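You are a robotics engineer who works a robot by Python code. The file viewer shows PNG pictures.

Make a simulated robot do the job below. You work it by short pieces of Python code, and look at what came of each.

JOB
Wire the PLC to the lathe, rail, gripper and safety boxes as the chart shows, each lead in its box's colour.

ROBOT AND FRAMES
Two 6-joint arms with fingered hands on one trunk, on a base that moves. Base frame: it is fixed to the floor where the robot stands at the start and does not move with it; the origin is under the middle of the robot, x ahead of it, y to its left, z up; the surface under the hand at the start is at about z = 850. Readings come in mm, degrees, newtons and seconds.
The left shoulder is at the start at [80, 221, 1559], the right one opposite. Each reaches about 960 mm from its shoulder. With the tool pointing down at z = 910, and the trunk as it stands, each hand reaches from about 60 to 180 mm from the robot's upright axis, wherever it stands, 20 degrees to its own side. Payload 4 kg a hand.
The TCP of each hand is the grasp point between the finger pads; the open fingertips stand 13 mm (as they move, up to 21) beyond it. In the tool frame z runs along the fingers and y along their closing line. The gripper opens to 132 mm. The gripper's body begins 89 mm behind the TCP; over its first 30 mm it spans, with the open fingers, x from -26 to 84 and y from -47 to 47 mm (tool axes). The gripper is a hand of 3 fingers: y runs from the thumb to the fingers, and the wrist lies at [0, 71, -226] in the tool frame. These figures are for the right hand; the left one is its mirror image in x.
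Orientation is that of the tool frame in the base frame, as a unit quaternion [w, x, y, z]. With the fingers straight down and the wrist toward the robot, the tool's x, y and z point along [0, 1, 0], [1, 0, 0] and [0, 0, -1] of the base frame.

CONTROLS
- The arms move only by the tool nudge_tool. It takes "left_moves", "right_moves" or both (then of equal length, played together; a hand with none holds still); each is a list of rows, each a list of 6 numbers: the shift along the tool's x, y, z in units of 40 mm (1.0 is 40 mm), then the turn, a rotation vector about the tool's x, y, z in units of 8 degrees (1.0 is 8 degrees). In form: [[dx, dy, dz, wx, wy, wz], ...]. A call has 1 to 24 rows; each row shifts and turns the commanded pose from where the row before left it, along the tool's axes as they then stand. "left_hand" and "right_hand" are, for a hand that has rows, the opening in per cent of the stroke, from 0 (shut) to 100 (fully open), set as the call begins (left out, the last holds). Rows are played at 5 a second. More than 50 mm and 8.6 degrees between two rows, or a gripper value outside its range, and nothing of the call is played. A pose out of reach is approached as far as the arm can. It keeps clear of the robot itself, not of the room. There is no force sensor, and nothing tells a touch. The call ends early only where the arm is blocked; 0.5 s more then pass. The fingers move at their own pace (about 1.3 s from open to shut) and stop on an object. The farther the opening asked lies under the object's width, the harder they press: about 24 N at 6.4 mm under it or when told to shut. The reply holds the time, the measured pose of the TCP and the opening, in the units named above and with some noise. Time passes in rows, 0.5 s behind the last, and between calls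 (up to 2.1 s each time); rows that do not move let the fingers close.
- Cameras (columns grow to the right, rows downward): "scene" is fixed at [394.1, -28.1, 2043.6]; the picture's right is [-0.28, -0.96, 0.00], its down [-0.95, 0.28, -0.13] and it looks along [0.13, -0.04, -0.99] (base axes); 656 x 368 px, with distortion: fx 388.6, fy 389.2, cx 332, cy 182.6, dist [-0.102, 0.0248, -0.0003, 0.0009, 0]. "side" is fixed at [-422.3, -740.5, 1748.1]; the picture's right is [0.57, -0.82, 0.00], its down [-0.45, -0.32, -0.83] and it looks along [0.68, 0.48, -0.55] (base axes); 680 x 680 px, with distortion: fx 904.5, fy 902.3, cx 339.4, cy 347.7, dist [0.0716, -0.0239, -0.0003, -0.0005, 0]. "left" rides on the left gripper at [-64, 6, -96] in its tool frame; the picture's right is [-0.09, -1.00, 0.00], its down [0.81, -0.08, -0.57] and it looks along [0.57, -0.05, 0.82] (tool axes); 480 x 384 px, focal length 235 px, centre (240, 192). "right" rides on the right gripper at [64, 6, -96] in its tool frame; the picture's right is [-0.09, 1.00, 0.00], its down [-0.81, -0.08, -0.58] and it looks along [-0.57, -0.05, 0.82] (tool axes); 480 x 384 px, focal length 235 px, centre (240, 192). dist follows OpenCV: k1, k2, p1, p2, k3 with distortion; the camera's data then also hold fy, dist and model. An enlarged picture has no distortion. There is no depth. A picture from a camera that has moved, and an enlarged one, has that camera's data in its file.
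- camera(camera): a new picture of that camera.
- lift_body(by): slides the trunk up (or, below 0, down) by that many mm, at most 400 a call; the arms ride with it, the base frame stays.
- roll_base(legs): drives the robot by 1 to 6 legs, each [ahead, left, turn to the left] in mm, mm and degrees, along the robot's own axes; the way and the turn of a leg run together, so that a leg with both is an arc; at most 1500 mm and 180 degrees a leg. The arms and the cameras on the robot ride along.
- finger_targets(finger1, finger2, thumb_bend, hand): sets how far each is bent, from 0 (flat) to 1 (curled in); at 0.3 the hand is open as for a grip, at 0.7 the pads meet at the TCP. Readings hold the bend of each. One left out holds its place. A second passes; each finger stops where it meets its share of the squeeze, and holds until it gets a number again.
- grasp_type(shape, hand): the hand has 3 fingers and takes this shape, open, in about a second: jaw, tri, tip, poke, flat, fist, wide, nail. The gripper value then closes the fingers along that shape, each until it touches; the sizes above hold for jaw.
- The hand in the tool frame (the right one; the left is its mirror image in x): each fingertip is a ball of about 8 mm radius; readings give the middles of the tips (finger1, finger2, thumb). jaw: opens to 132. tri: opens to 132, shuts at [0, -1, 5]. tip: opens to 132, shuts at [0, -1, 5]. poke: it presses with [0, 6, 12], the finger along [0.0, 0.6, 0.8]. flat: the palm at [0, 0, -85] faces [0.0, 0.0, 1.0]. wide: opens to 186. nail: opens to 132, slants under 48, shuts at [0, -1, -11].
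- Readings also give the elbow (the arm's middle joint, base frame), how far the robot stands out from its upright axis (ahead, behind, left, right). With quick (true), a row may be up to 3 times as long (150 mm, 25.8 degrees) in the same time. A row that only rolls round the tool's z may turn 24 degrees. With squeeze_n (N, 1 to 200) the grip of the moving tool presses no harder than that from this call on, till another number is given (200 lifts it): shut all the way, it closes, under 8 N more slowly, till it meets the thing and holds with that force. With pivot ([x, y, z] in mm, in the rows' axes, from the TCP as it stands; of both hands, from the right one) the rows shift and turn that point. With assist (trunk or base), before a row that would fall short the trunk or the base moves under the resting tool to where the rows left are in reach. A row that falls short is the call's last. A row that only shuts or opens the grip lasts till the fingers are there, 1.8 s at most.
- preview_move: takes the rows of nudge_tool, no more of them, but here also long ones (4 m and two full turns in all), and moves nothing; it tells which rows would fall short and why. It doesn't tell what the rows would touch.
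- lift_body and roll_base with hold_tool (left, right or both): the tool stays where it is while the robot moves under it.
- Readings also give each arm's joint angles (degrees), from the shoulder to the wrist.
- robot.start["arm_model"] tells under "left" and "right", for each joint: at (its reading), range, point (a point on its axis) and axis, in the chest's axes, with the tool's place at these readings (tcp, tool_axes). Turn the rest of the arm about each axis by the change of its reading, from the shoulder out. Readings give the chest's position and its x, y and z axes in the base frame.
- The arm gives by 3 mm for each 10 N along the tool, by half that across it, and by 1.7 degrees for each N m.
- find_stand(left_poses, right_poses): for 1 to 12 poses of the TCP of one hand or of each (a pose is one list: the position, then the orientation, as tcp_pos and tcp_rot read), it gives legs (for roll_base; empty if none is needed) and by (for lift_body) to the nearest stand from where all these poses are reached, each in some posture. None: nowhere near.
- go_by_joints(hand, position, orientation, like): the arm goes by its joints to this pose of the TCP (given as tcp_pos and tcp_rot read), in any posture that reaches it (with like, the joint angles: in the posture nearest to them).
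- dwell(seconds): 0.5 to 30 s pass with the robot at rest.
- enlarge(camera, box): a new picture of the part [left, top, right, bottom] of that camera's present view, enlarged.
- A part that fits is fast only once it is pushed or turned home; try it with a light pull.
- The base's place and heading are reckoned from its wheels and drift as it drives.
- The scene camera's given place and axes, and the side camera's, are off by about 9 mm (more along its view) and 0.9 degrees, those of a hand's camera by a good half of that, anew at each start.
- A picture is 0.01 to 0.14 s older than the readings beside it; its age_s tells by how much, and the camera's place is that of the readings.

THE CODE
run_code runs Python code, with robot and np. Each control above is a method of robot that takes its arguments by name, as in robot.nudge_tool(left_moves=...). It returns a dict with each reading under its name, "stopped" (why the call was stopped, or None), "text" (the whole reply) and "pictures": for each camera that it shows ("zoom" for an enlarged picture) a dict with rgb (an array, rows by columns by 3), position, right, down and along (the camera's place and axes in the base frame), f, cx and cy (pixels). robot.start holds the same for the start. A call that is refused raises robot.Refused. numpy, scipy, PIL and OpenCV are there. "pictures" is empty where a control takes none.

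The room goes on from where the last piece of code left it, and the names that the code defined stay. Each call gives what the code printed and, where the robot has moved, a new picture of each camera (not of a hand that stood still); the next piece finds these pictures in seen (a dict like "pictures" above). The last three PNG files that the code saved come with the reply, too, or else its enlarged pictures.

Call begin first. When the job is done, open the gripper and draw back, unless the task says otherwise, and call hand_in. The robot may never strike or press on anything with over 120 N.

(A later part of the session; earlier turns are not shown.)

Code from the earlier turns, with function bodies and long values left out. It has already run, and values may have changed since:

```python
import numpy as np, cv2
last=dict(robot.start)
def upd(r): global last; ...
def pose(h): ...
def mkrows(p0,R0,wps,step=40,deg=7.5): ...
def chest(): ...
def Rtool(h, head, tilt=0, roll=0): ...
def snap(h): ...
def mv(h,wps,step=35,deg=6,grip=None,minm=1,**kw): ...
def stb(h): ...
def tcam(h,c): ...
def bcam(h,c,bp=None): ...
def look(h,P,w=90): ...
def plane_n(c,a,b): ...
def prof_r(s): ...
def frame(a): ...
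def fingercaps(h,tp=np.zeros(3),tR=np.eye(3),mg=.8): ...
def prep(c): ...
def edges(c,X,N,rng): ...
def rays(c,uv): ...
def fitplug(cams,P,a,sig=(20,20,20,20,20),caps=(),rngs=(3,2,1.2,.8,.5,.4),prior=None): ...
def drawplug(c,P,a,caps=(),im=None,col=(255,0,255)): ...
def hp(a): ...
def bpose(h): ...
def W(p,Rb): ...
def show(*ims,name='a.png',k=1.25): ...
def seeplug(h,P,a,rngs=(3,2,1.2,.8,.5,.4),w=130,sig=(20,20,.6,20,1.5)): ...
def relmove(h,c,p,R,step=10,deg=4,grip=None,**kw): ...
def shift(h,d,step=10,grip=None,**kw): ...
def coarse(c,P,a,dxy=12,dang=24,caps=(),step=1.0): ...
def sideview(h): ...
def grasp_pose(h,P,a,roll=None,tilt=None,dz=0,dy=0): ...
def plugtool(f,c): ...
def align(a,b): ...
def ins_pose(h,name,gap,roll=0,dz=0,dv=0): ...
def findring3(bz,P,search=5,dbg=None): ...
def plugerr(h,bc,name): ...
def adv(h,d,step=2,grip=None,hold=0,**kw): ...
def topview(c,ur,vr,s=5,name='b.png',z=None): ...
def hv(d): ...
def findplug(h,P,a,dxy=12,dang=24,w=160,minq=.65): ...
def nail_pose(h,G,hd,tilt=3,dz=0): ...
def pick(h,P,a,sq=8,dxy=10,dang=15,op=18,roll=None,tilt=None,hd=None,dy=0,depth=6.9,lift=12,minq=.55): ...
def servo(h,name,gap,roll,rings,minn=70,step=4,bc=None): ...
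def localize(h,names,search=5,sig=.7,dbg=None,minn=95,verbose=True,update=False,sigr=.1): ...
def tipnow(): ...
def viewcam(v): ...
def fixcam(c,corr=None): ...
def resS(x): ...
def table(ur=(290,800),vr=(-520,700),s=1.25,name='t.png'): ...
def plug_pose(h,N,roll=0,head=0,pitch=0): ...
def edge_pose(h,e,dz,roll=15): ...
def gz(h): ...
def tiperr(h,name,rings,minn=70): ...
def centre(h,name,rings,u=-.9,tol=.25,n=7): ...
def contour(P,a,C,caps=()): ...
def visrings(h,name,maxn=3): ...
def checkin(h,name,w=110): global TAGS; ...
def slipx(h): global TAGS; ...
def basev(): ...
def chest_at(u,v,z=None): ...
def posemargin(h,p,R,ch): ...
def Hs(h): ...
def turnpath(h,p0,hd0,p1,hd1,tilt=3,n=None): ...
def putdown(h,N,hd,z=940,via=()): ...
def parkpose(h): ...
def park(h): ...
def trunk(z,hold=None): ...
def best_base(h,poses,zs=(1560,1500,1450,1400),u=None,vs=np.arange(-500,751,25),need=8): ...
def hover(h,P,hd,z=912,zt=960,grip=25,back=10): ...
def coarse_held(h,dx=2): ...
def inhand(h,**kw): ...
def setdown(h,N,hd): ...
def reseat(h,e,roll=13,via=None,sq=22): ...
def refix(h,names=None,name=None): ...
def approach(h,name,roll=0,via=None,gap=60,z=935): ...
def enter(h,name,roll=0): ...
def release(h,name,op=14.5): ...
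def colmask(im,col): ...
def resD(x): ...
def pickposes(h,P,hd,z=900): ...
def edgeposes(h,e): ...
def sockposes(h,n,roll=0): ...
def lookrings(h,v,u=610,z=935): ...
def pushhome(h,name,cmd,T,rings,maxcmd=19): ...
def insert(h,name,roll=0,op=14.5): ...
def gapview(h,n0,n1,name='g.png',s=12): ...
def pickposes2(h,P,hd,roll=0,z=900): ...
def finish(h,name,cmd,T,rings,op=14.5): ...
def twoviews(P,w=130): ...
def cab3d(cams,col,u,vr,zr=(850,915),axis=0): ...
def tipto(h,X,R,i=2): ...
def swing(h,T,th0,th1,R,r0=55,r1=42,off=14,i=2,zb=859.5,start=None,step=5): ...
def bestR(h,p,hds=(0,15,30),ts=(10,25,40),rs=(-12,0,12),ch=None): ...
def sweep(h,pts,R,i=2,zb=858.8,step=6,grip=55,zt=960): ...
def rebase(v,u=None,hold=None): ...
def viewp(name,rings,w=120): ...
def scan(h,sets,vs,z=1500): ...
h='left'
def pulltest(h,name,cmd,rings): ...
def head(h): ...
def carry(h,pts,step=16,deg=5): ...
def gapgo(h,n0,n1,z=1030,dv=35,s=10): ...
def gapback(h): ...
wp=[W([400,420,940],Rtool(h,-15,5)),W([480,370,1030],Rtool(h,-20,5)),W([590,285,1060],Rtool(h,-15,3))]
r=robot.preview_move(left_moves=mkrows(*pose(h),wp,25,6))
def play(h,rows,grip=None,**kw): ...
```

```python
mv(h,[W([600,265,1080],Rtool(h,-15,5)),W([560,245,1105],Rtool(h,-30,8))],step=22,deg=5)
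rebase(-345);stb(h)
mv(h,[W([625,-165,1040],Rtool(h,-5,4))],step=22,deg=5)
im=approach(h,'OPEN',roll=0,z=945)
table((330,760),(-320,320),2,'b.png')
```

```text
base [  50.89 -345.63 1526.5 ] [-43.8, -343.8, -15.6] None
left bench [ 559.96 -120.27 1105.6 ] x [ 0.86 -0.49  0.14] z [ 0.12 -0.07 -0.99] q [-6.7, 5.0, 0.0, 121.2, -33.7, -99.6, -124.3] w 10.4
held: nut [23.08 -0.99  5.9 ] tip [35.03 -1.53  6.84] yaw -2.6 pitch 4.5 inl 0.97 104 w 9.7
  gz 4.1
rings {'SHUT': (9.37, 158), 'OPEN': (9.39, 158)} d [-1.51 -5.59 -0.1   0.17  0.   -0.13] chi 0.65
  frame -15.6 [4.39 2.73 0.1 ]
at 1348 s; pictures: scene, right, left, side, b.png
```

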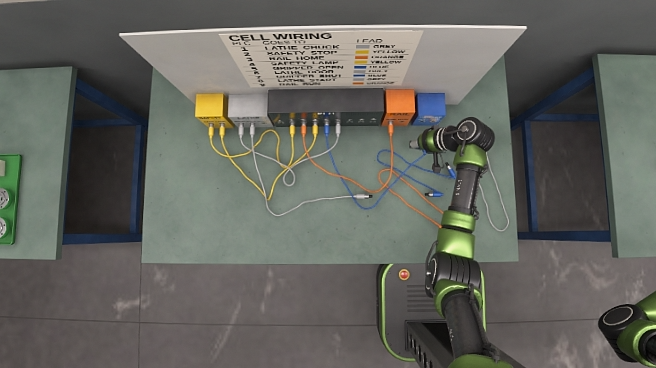

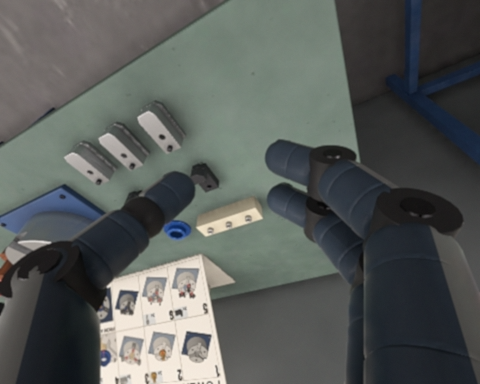

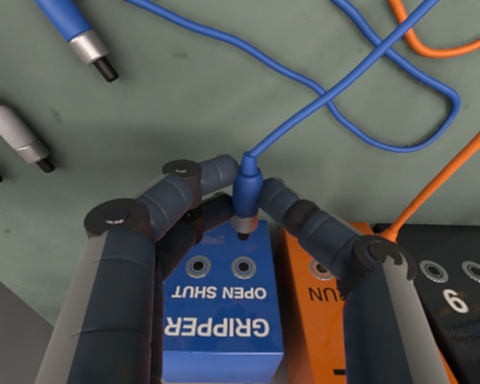

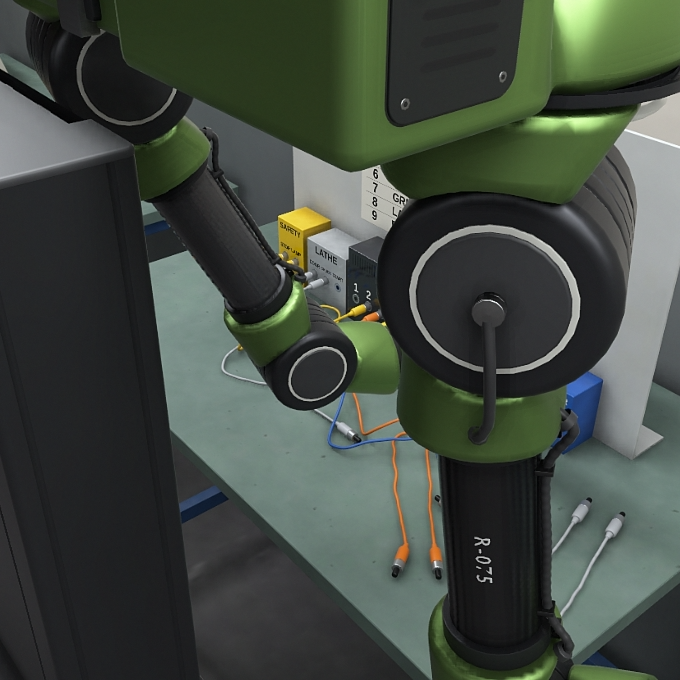

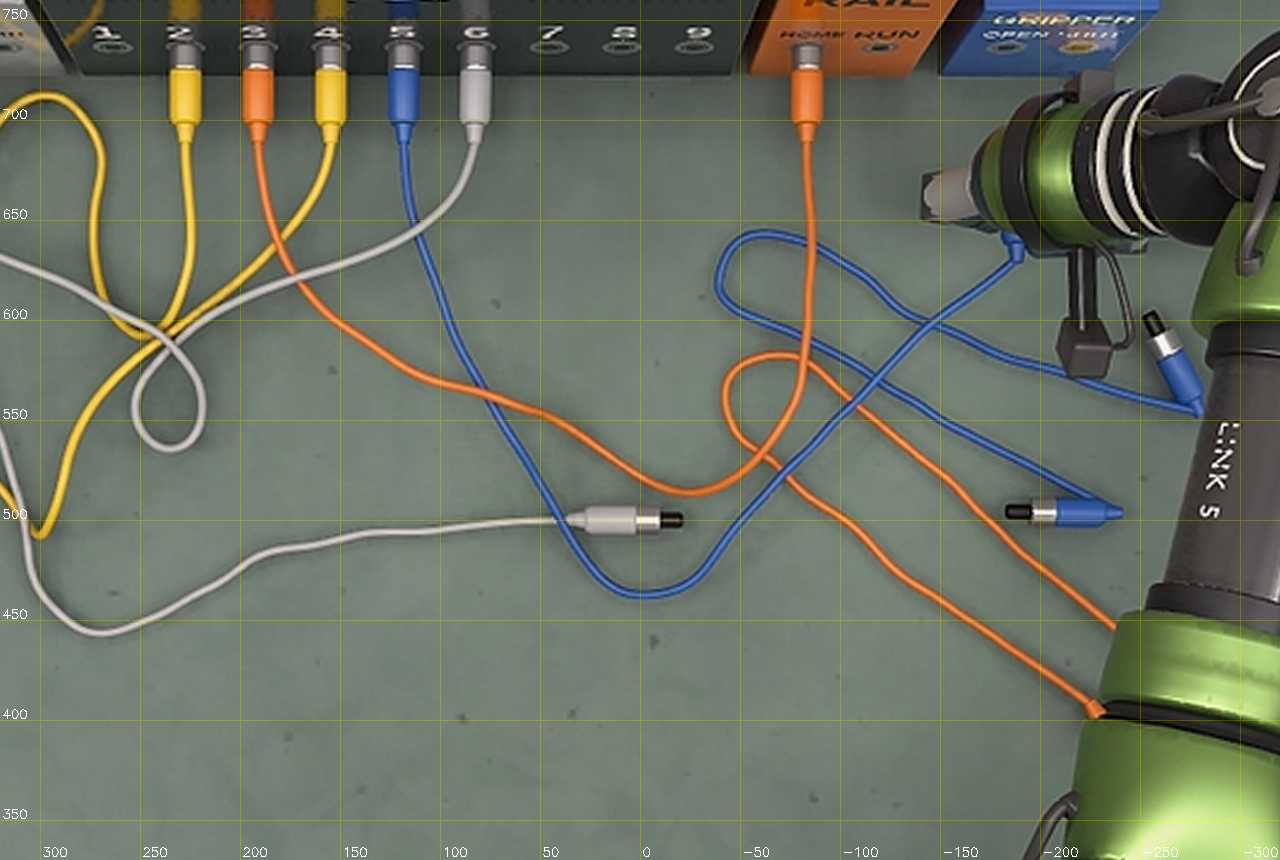

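```python
insert(h,'OPEN',roll=0,op=14.5)
park(h)
table((330,760),(-320,320),2,'b.png')
```

```text
held: nut [23.15 -0.99  5.94] tip [35.11 -1.52  6.84] yaw -2.5 pitch 4.3 inl 0.94 103 w 9.7
rings {'OPEN': (9.49, 152)} d [-0.1   0.33  0.13  0.   -0.    0.01] chi 0.18
nut-socket [-26.99  -1.29   0.24] tip-socket [-14.99  -1.3    0.33] axis (-0.1, 0.4)
  rings ['OPEN']
  centred [-1.86  0.28  0.21] n 1 rings 1
  cmd 0.9 tip [0.03 0.6  0.61]
  cmd 2.4 tip [0.78 0.44 0.68]
  centred [-1.55 -0.07  0.56] n 1 rings 1
  cmd 1.2 tip [1.28 0.04 0.65]
  cmd 2.7 tip [1.97 0.1  0.69]
  cmd 5.7 tip [ 4.73 -0.31  0.27] 1
  cmd 8.7 tip [ 5.91 -0.36  0.28] 1
  cmd 11.7 tip [ 7.63 -0.15 -0.66] 1
  cmd 13.7 tip [ 8.34  0.03 -0.65] 1
  cmd 15.7 tip [11.89 -0.19 -0.67] 1
no rings
  cmd 17.7 tip [12.83 -0.1   0.34] 0
no rings
  cmd 19.0 tip [13.16 -0.22  0.22] 0
  slip -1.03 q 0.95
no rings
  pull: tip [11.54  0.04  1.28] None
OPEN CHECK nut-socket [1.2  0.01 2.85] axis (-0.5, 8.1) inl 0.67 137 rings 2
at 1376 s; pictures: scene, left, side, a.png, b.png
```

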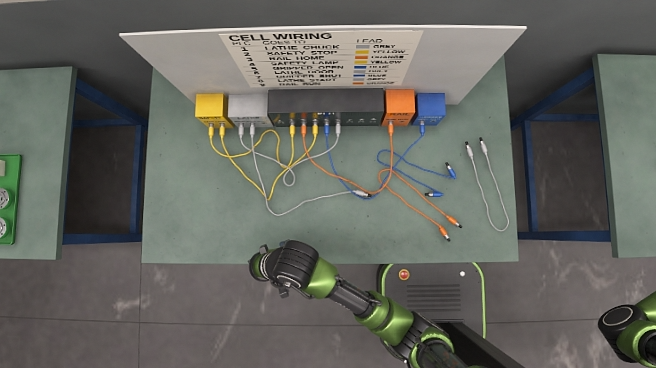

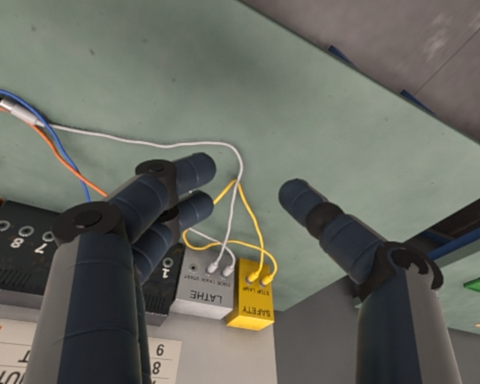

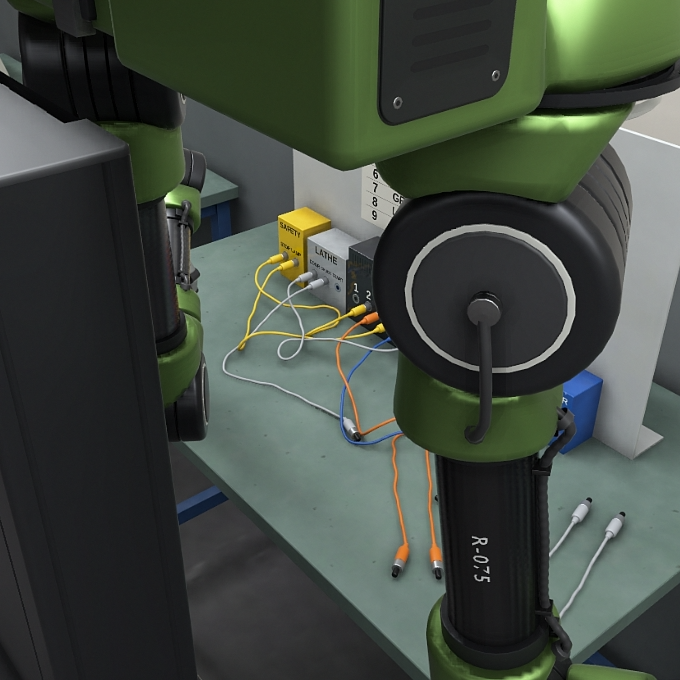

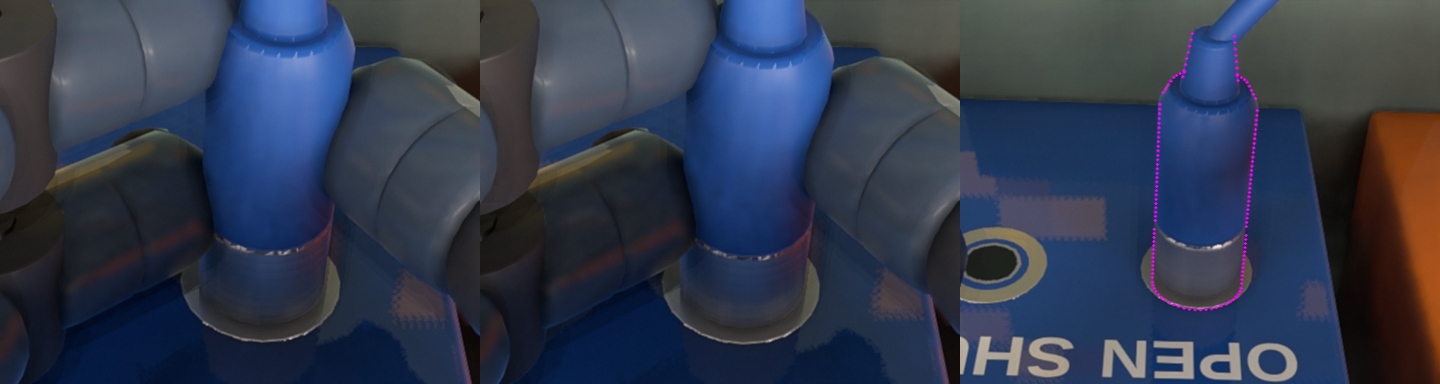

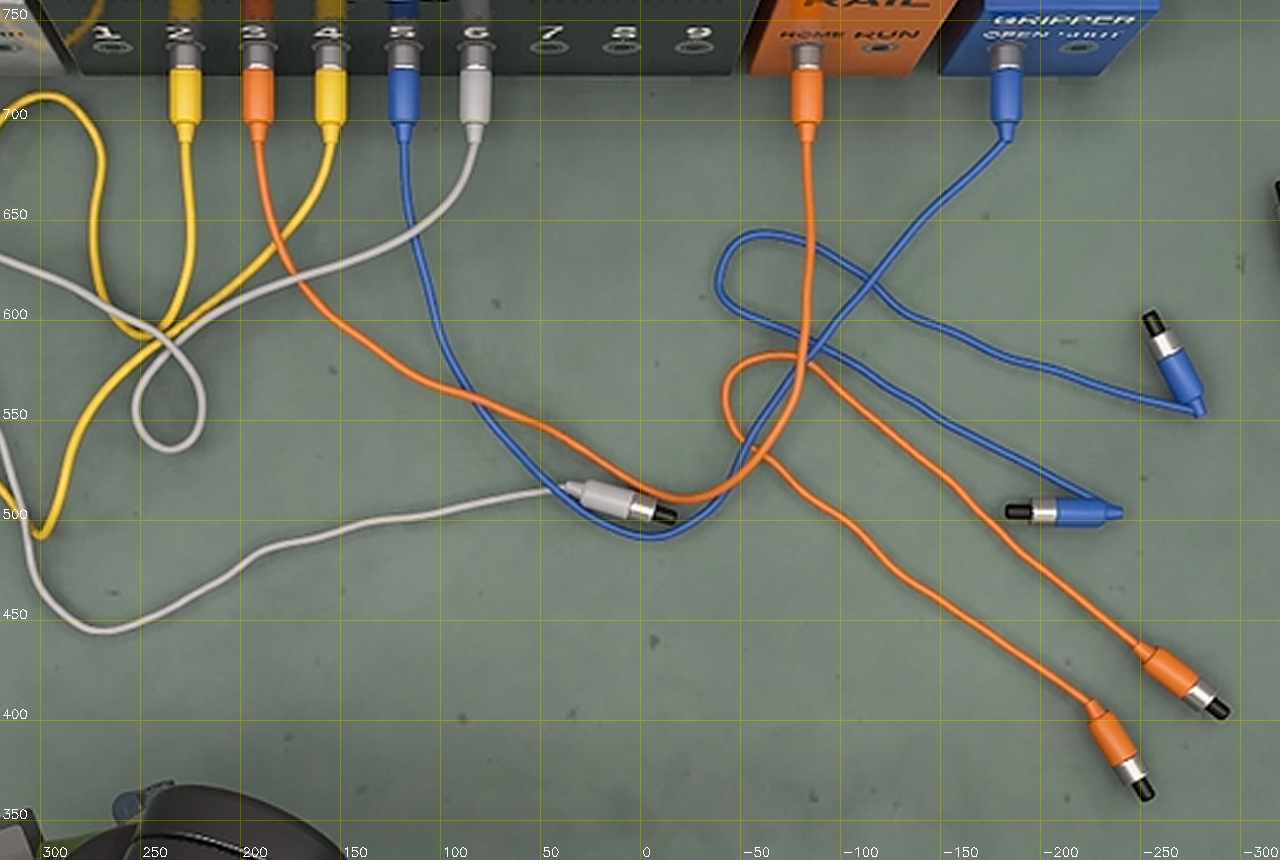

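```python
rebase(10);lookrings(h,265,u=615,z=975)
mv(h,[W([560,230,995],Rtool(h,0,3))],grip=25)
sweep(h,[(466,270),(432,325),(400,385)],Rtool(h,-10,5,-14),step=5,zt=975)
park(h);table((330,760),(-120,520),2,'b.png')
```

```text
base [  48.61   -2.24 1527.9 ] [53.9, -10.4, -15.7] None
rings {'START': (9.45, 158), '1': (9.57, 158)} d [ 0.84  3.69  0.4   0.24 -0.01  0.04] chi 0.98
  frame -15.64 [ 2.52 -0.14 -0.4 ]
at 1398 s; pictures: scene, right, left, side, b.png
```

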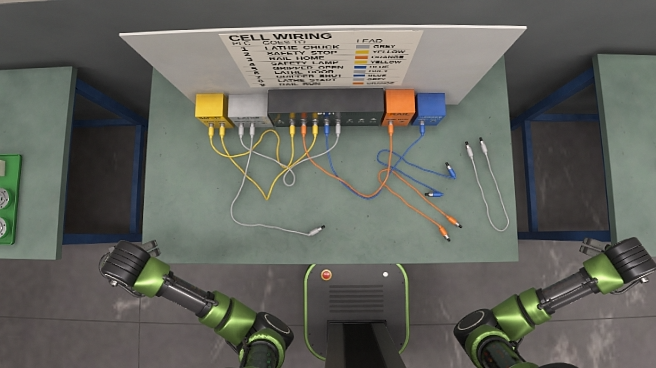

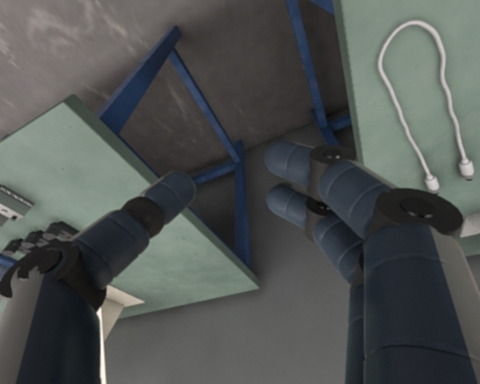

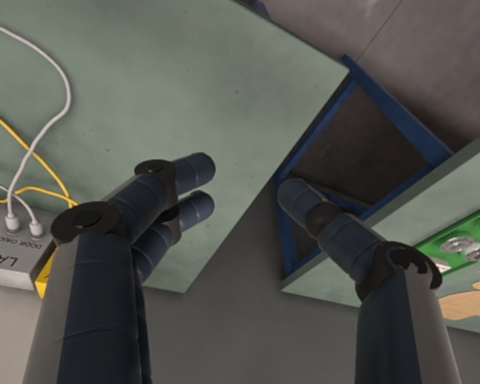

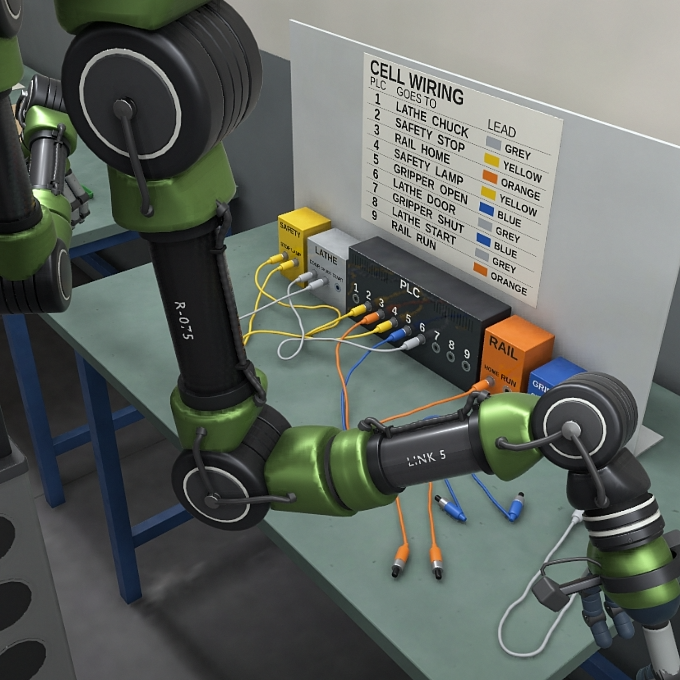

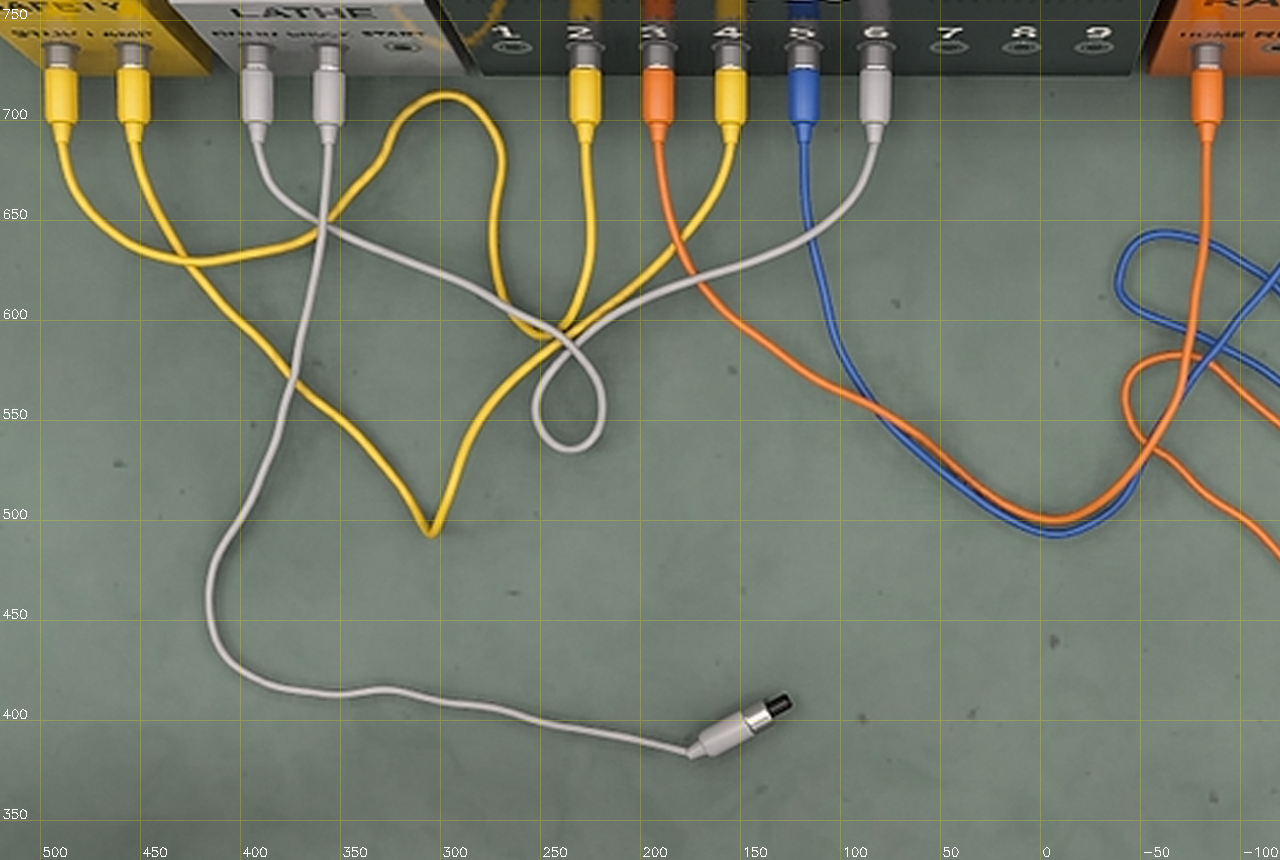

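```python
print([round(posemargin(h,p,R,chest())) for p,R in pickposes(h,(404,135),-62,z=950)])
p,R=bpose(h);mv(h,turnpath(h,p,head(h),[470,350,985],-30,tilt=5),step=40,deg=7)
hover(h,(404,135),-62,zt=950,z=905,back=0)
pick(h,(404,135),hv(-62),sq=6,op=19,lift=12)
print('gz',gz(h))
mv(h,[W([450,185,940],Rtool(h,-55,3)),W([540,240,1020],Rtool(h,-30,3))],step=22,deg=5)
reseat(h,'PLCL')
```

```text
[41, 25]
plug [403.83 134.57 858.11] (-61.4, -0.2) coarse 0.84 inl 0.94 165
plug [403.29 134.08 857.93] (-61.3, -0.4) coarse 0.88 inl 0.99 161
plug [403.49 134.3  858.  ] (-61.3, -0.2) coarse 0.78 inl 0.93 163
 in tool [22.56 -0.41  8.66] [ 0.   -0.42  7.37] err [ 0.1  -0.15  0.54]
plug [403.38 134.18 857.59] (-61.3, -0.3) coarse 0.81 inl 0.93 163
 in tool [22.48 -0.27  8.45] [ 0.   -0.27  7.24] err [-0.03  0.04  0.46]
held: nut [22.66  0.11  8.14] tip [34.64  0.24  8.72] yaw 0.6 pitch 2.8 inl 0.92 109 w 11.1
[[-12.5, 13.6, 6.3], [11.7, 13.2, 5.3], [-0.3, -14.1, 3.1]]
gz 7.053842587418371
held: nut [22.54  0.08 10.01] tip [34.49  0.36 11.01] yaw 1.4 pitch 4.8 inl 0.83 96 w 8.5
  push 5 gz 6.53 q 0.96 w 11.2
  push 6 gz 6.44 q 0.93 w 11.4
  push 7 gz 6.24 q 0.97 w 11.7
  push 8 gz 5.84 q 0.94 w 11.8
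  push 9 gz 4.55 q 0.92 w 12.0
  push 10 gz 3.76 q 0.98 w 11.6
held: nut [22.18  0.01  5.33] tip [34.13 -0.02  6.43] yaw -0.2 pitch 5.2 inl 0.89 103 w 12.1
  gz 3.31 [[-12.3, 12.2, 4.8], [12.4, 12.6, 4.9], [-0.2, -13.0, 3.3]]
at 1427 s; pictures: scene, left, side, a.png, r.png
```

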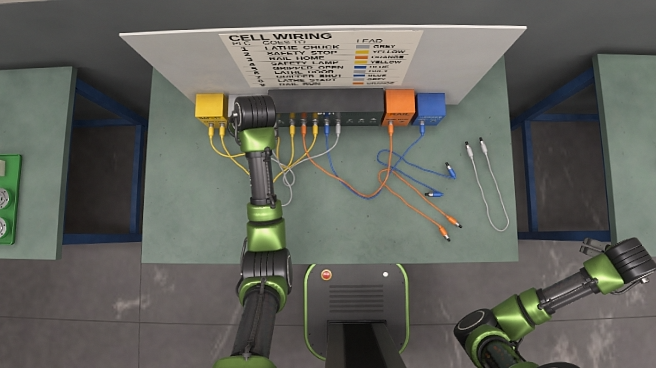

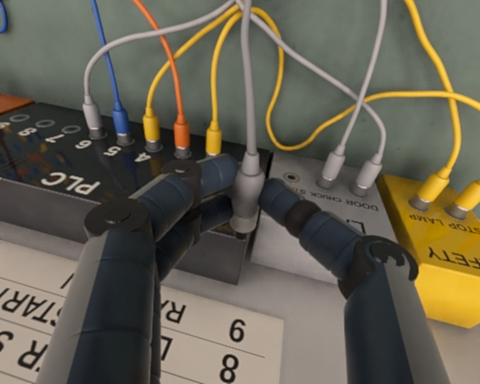

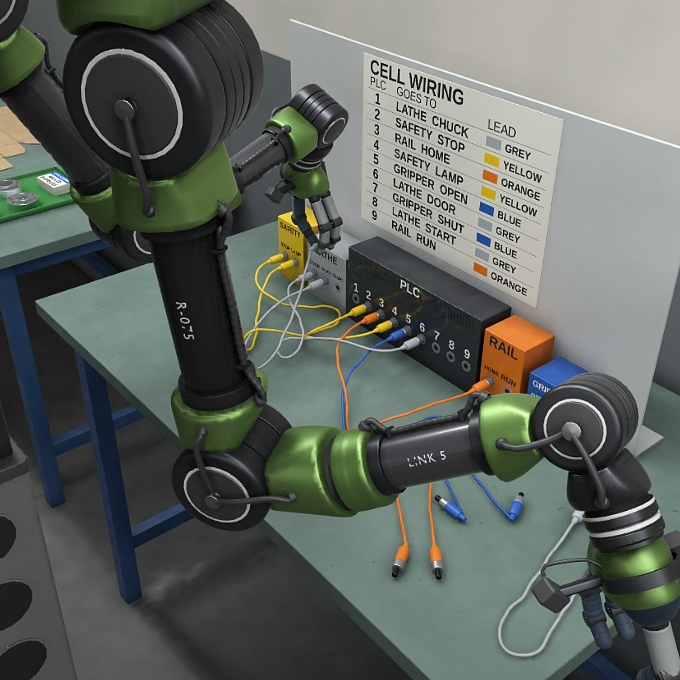

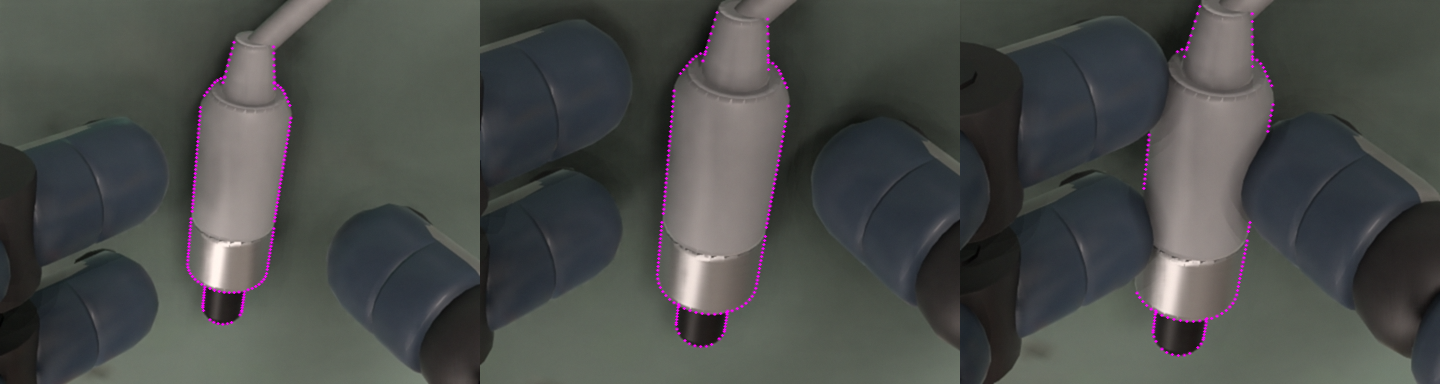

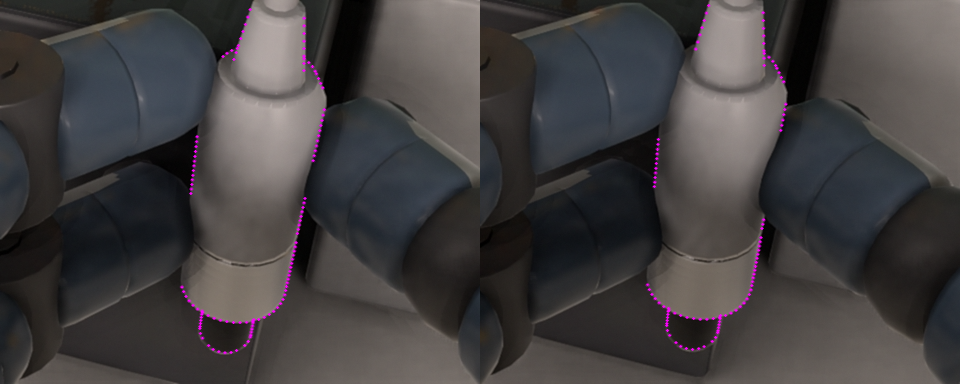

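```python
im=approach(h,'1',roll=-16,z=965,gap=45)
insert(h,'1',roll=-16,op=13)
```

```text
held: nut [22.25 -0.06  5.35] tip [34.21 -0.12  6.35] yaw -0.3 pitch 4.8 inl 0.9 103 w 12.1
  gz 3.49
held: nut [22.24 -0.11  5.34] tip [34.2  -0.15  6.33] yaw -0.2 pitch 4.7 inl 0.91 104 w 12.2
rings {'START': (9.35, 135), '1': (9.5, 158)} d [-0.15 -0.31  0.31  0.13 -0.01 -0.07] chi 1.23
nut-socket [-28.54   0.16  -0.78] tip-socket [-16.54   0.08  -0.79] axis (-0.4, -0.1)
  rings ['1']
  centred [-1.43  0.   -0.11] n 1 rings 1
  cmd 1.4 tip [ 1.   -0.37  0.04]
  cmd 2.9 tip [ 2.36 -0.23  0.73]
  cmd 5.9 tip [ 3.98 -0.26 -0.88] 1
  cmd 8.9 tip [5.49 0.33 0.15] 1
  cmd 11.9 tip [ 7.19  0.17 -0.6 ] 1
no rings
  cmd 13.9 tip [11.2  -0.43 -0.24] 0
no rings
  cmd 15.9 tip [11.62 -0.46 -0.59] 0
no rings
  cmd 17.9 tip [11.61 -0.39 -0.19] 0
  slip -1.08 q 0.98
no rings
  pull: tip [10.19 -0.47  1.82] None
no rings
1 CHECK nut-socket [-0.4   0.71  3.67] axis (0.9, 10.4) inl 0.69 137 rings None
at 1448 s; pictures: scene, left, side, a.png
```

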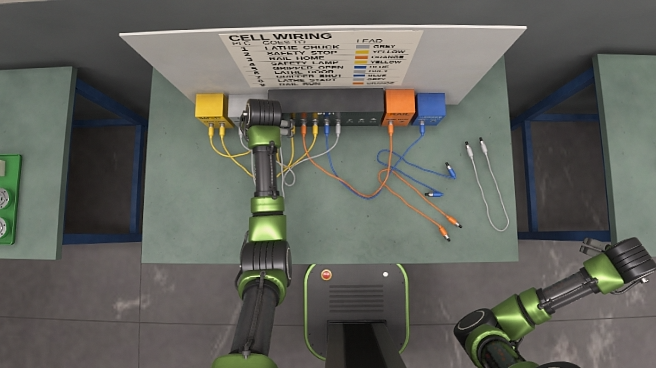

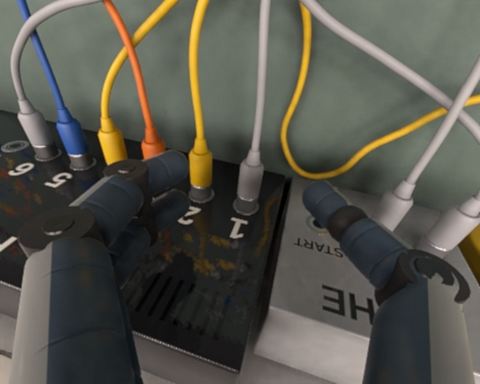

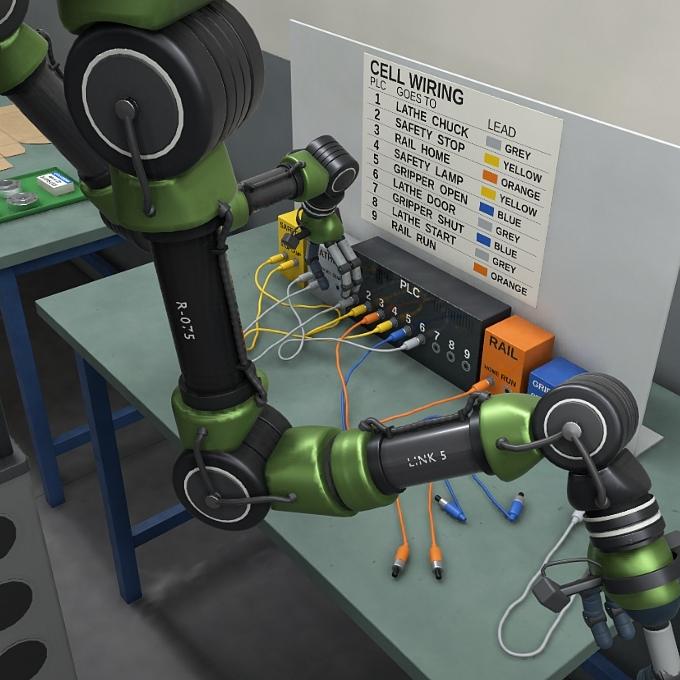

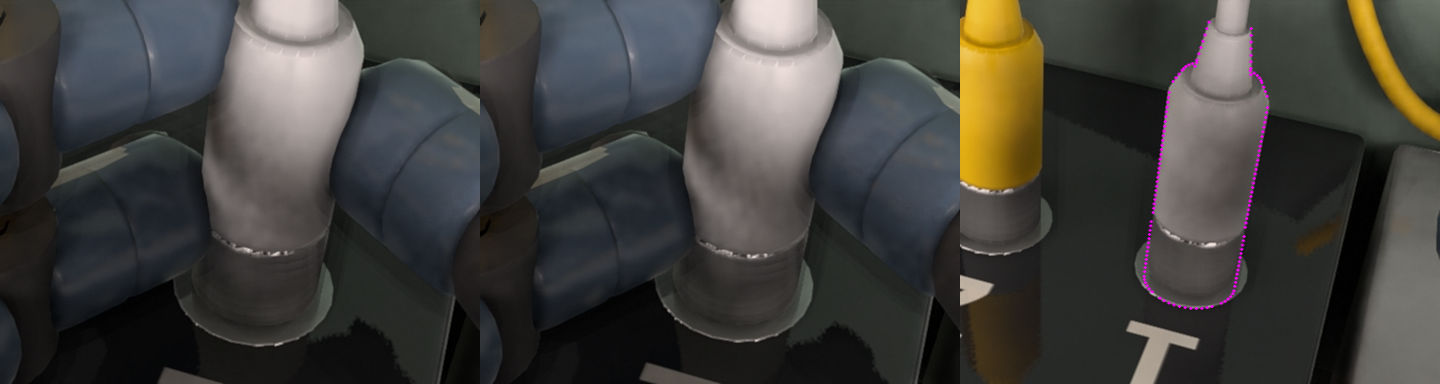

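```python
park(h);table((330,760),(-480,140),2.2,'b.png')
vs=np.arange(-100,451,50);r='right'
scan(r,{'B':pickposes(r,(594,-262),0),'gR1':pickposes(r,(658,-323),15),'gR2':pickposes(r,(671,-370),15),'GRIPR':edgeposes(r,'GRIPR'),'RAILR':edgeposes(r,'RAILR'),'PLCR':edgeposes(r,'PLCR'),**{n:sockposes(r,n,14) for n in ('SHUT','RUN','9','8','7')}},vs,1530)
```

```text
B [(-100, 17), (-50, 21), (0, 25), (50, 29), (100, 33), (150, 38), (200, 42), (250, 38), (300, 30), (350, 19), (400, -99), (450, -99)]
gR1 [(-100, 35), (-50, 38), (0, 39), (50, 37), (100, 34), (150, 28), (200, 19), (250, 3), (300, -99), (350, -99), (400, -99), (450, -99)]
gR2 [(-100, 36), (-50, 36), (0, 33), (50, 30), (100, 24), (150, 14), (200, -99), (250, -99), (300, -99), (350, -99), (400, -99), (450, -99)]
GRIPR [(-100, 13), (-50, 15), (0, 17), (50, 19), (100, 22), (150, 21), (200, 13), (250, -99), (300, -99), (350, -99), (400, -99), (450, -99)]
RAILR [(-100, 7), (-50, 7), (0, 9), (50, 11), (100, 13), (150, 15), (200, 18), (250, 21), (300, 21), (350, 10), (400, -99), (450, -99)]
PLCR [(-100, -99), (-50, 5), (0, 5), (50, 6), (100, 8), (150, 10), (200, 12), (250, 15), (300, 18), (350, 21), (400, 22), (450, 10)]
SHUT [(-100, 18), (-50, 19), (0, 22), (50, 24), (100, 24), (150, 20), (200, 12), (250, -99), (300, -99), (350, -99), (400, -99), (450, -99)]
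RUN [(-100, -4), (-50, 13), (0, 18), (50, 20), (100, 22), (150, 24), (200, 24), (250, 19), (300, 11), (350, -99), (400, -99), (450, -99)]
9 [(-100, -99), (-50, -99), (0, 2), (50, 15), (100, 18), (150, 20), (200, 22), (250, 25), (300, 23), (350, 18), (400, 9), (450, -99)]
8 [(-100, -99), (-50, -99), (0, -99), (50, 7), (100, 17), (150, 19), (200, 21), (250, 23), (300, 25), (350, 22), (400, 16), (450, 4)]
7 [(-100, -99), (-50, -99), (0, -99), (50, -99), (100, 11), (150, 18), (200, 19), (250, 21), (300, 24), (350, 24), (400, 20), (450, 13)]
at 1452 s; pictures: scene, left, side, b.png
```

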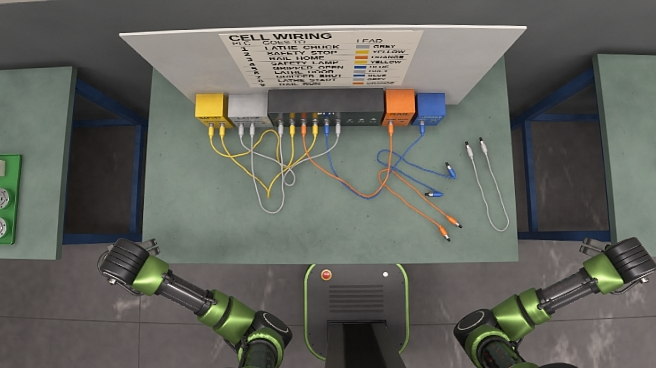

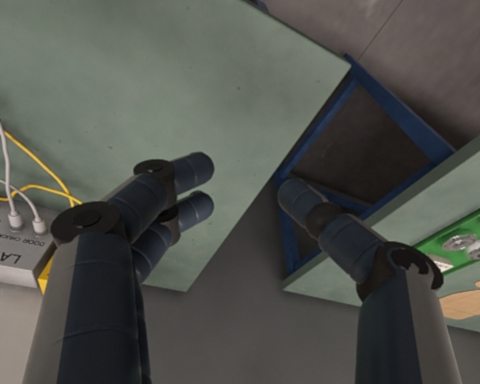

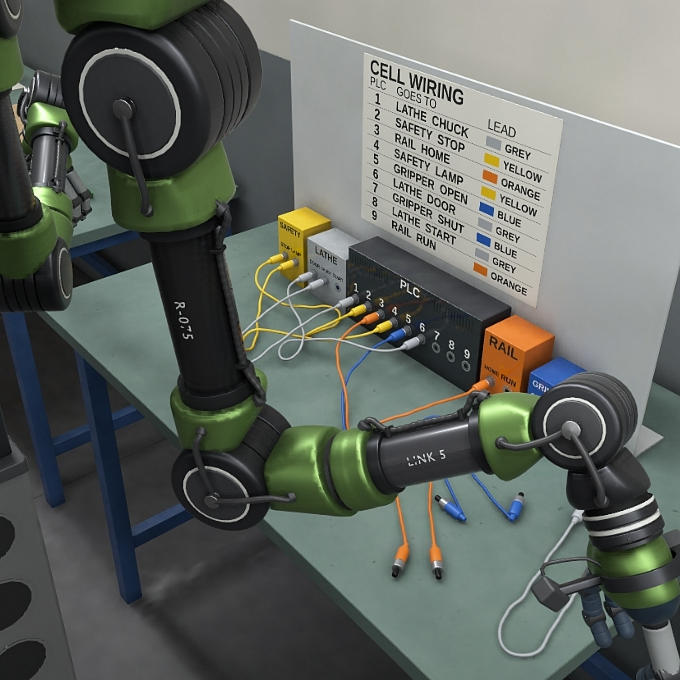

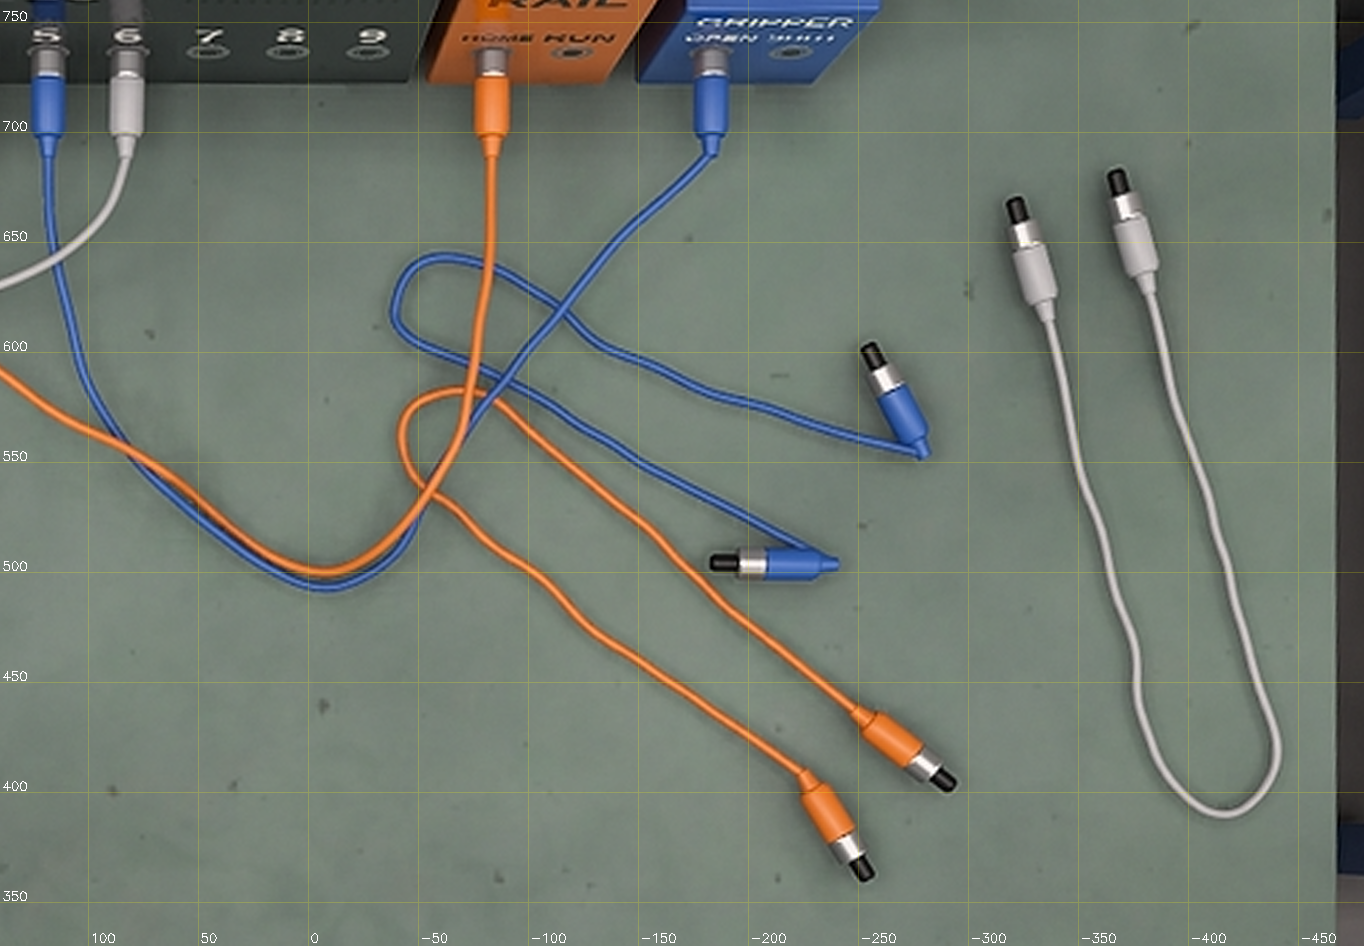

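```python
rebase(140);h='right';lookrings(h,10,u=620,z=965)
mv(h,[W([600,-150,990],Rtool(h,5,3))],grip=25)
T=np.array([553,-279,0.]);pts=[(594,-240)]+[tuple((T+46*hv(t)+12*hv(t+90))[:2]) for t in (20,8,-4,-12)]
sweep(h,pts,Rtool(h,15,5,12),step=4,zt=945,zb=859)
mv(h,[W([560,-275,925],Rtool(h,-5,6))],grip=45)
c=bcam(h,snap(h));topview(c,(500,660),(-360,-190),s=4,name='g.png')
```

```text
base [  49.39  136.61 1528.2 ] [86.6, 122.7, -15.2] None
rings {'7': (9.51, 158), '8': (9.51, 158), '9': (9.51, 158)} d [-0.29  3.01  0.06 -0.01  0.    0.  ] chi 0.49
  frame -15.64 [ 1.99 -3.1  -0.06]
at 1469 s; pictures: scene, right, left, side, g.png
```

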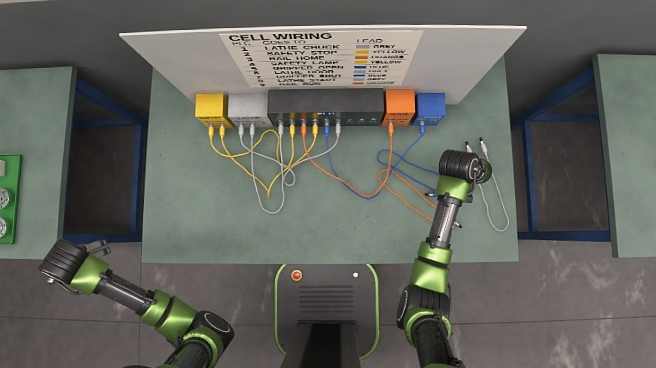

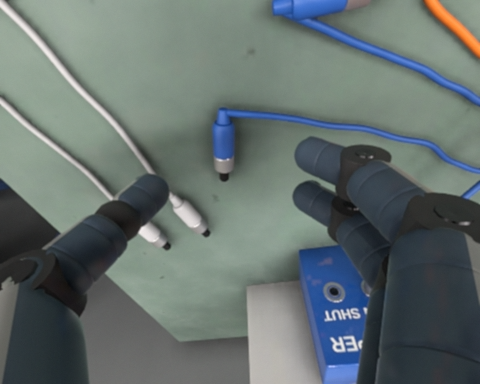

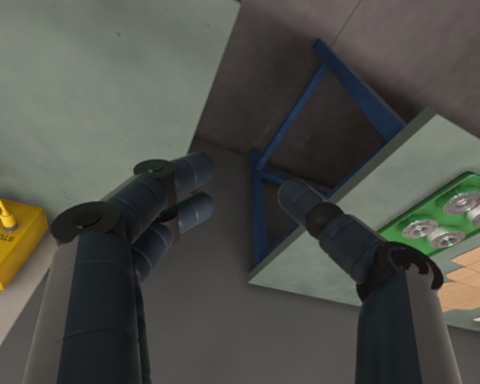

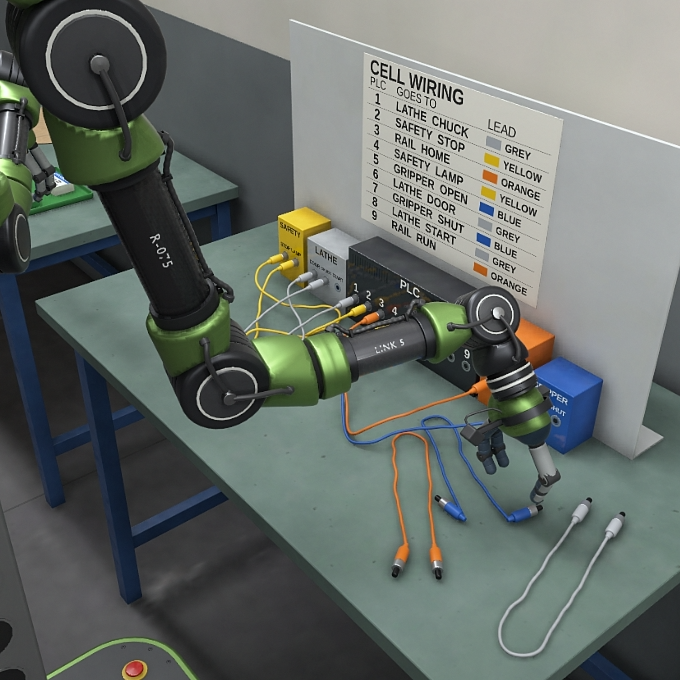

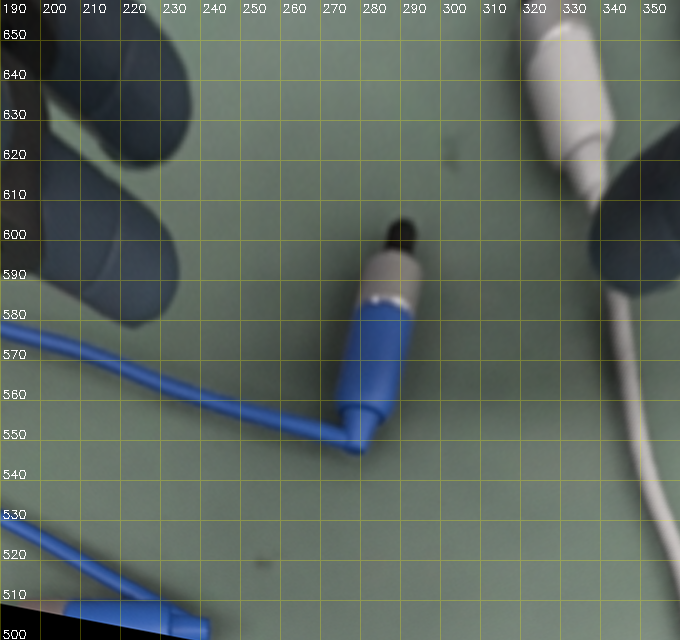

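```python
hover(h,(594,-289),-12,zt=925,z=905)
pick(h,(594,-289),hv(-12),sq=6,op=18,lift=12)
print('gz',gz(h))
reseat(h,'GRIPR')
```

```text
plug [ 593.01 -288.58  857.61] (-12.5, -1.2) coarse 0.81 inl 0.96 165
plug [ 593.1  -288.26  857.65] (-12.5, -1.2) coarse 0.83 inl 0.96 161
plug [ 593.3  -288.67  859.47] (-12.8, 1.1) coarse 0.83 inl 0.98 163
 in tool [-22.85   0.     8.25] [0.   0.05 7.41] err [-0.4   0.35  0.1 ]
held: nut [-22.67   1.52   9.32] tip [-34.63   2.16  10.1 ] yaw 3.0 pitch 3.7 inl 0.88 104 w 7.2
[[12.1, 13.0, 5.9], [-12.0, 13.4, 5.2], [-0.3, -13.3, 5.5]]
gz 7.8496158104450995
held: nut [-22.63   1.54   9.31] tip [-34.59   2.15  10.1 ] yaw 2.9 pitch 3.8 inl 0.79 104 w 7.1
  push 5 gz 6.39 q 0.85 w 8.7
  push 6 gz 6.34 q 0.85 w 8.6
  push 7 gz 6.18 q 0.86 w 8.7
  push 8 gz 5.93 q 0.83 w 9.3
  push 9 gz 5.72 q 0.83 w 9.0
  push 10 gz 3.79 q 0.92 w 9.1
held: nut [-22.99   0.91   5.88] tip [-34.96   0.91   6.72] yaw -0.0 pitch 4.1 inl 0.83 101 w 7.9
  gz 4.25 [[12.4, 13.0, 4.9], [-11.1, 12.6, 5.9], [-0.6, -11.6, 4.3]]
at 1490 s; pictures: scene, right, side, a.png, r.png
```

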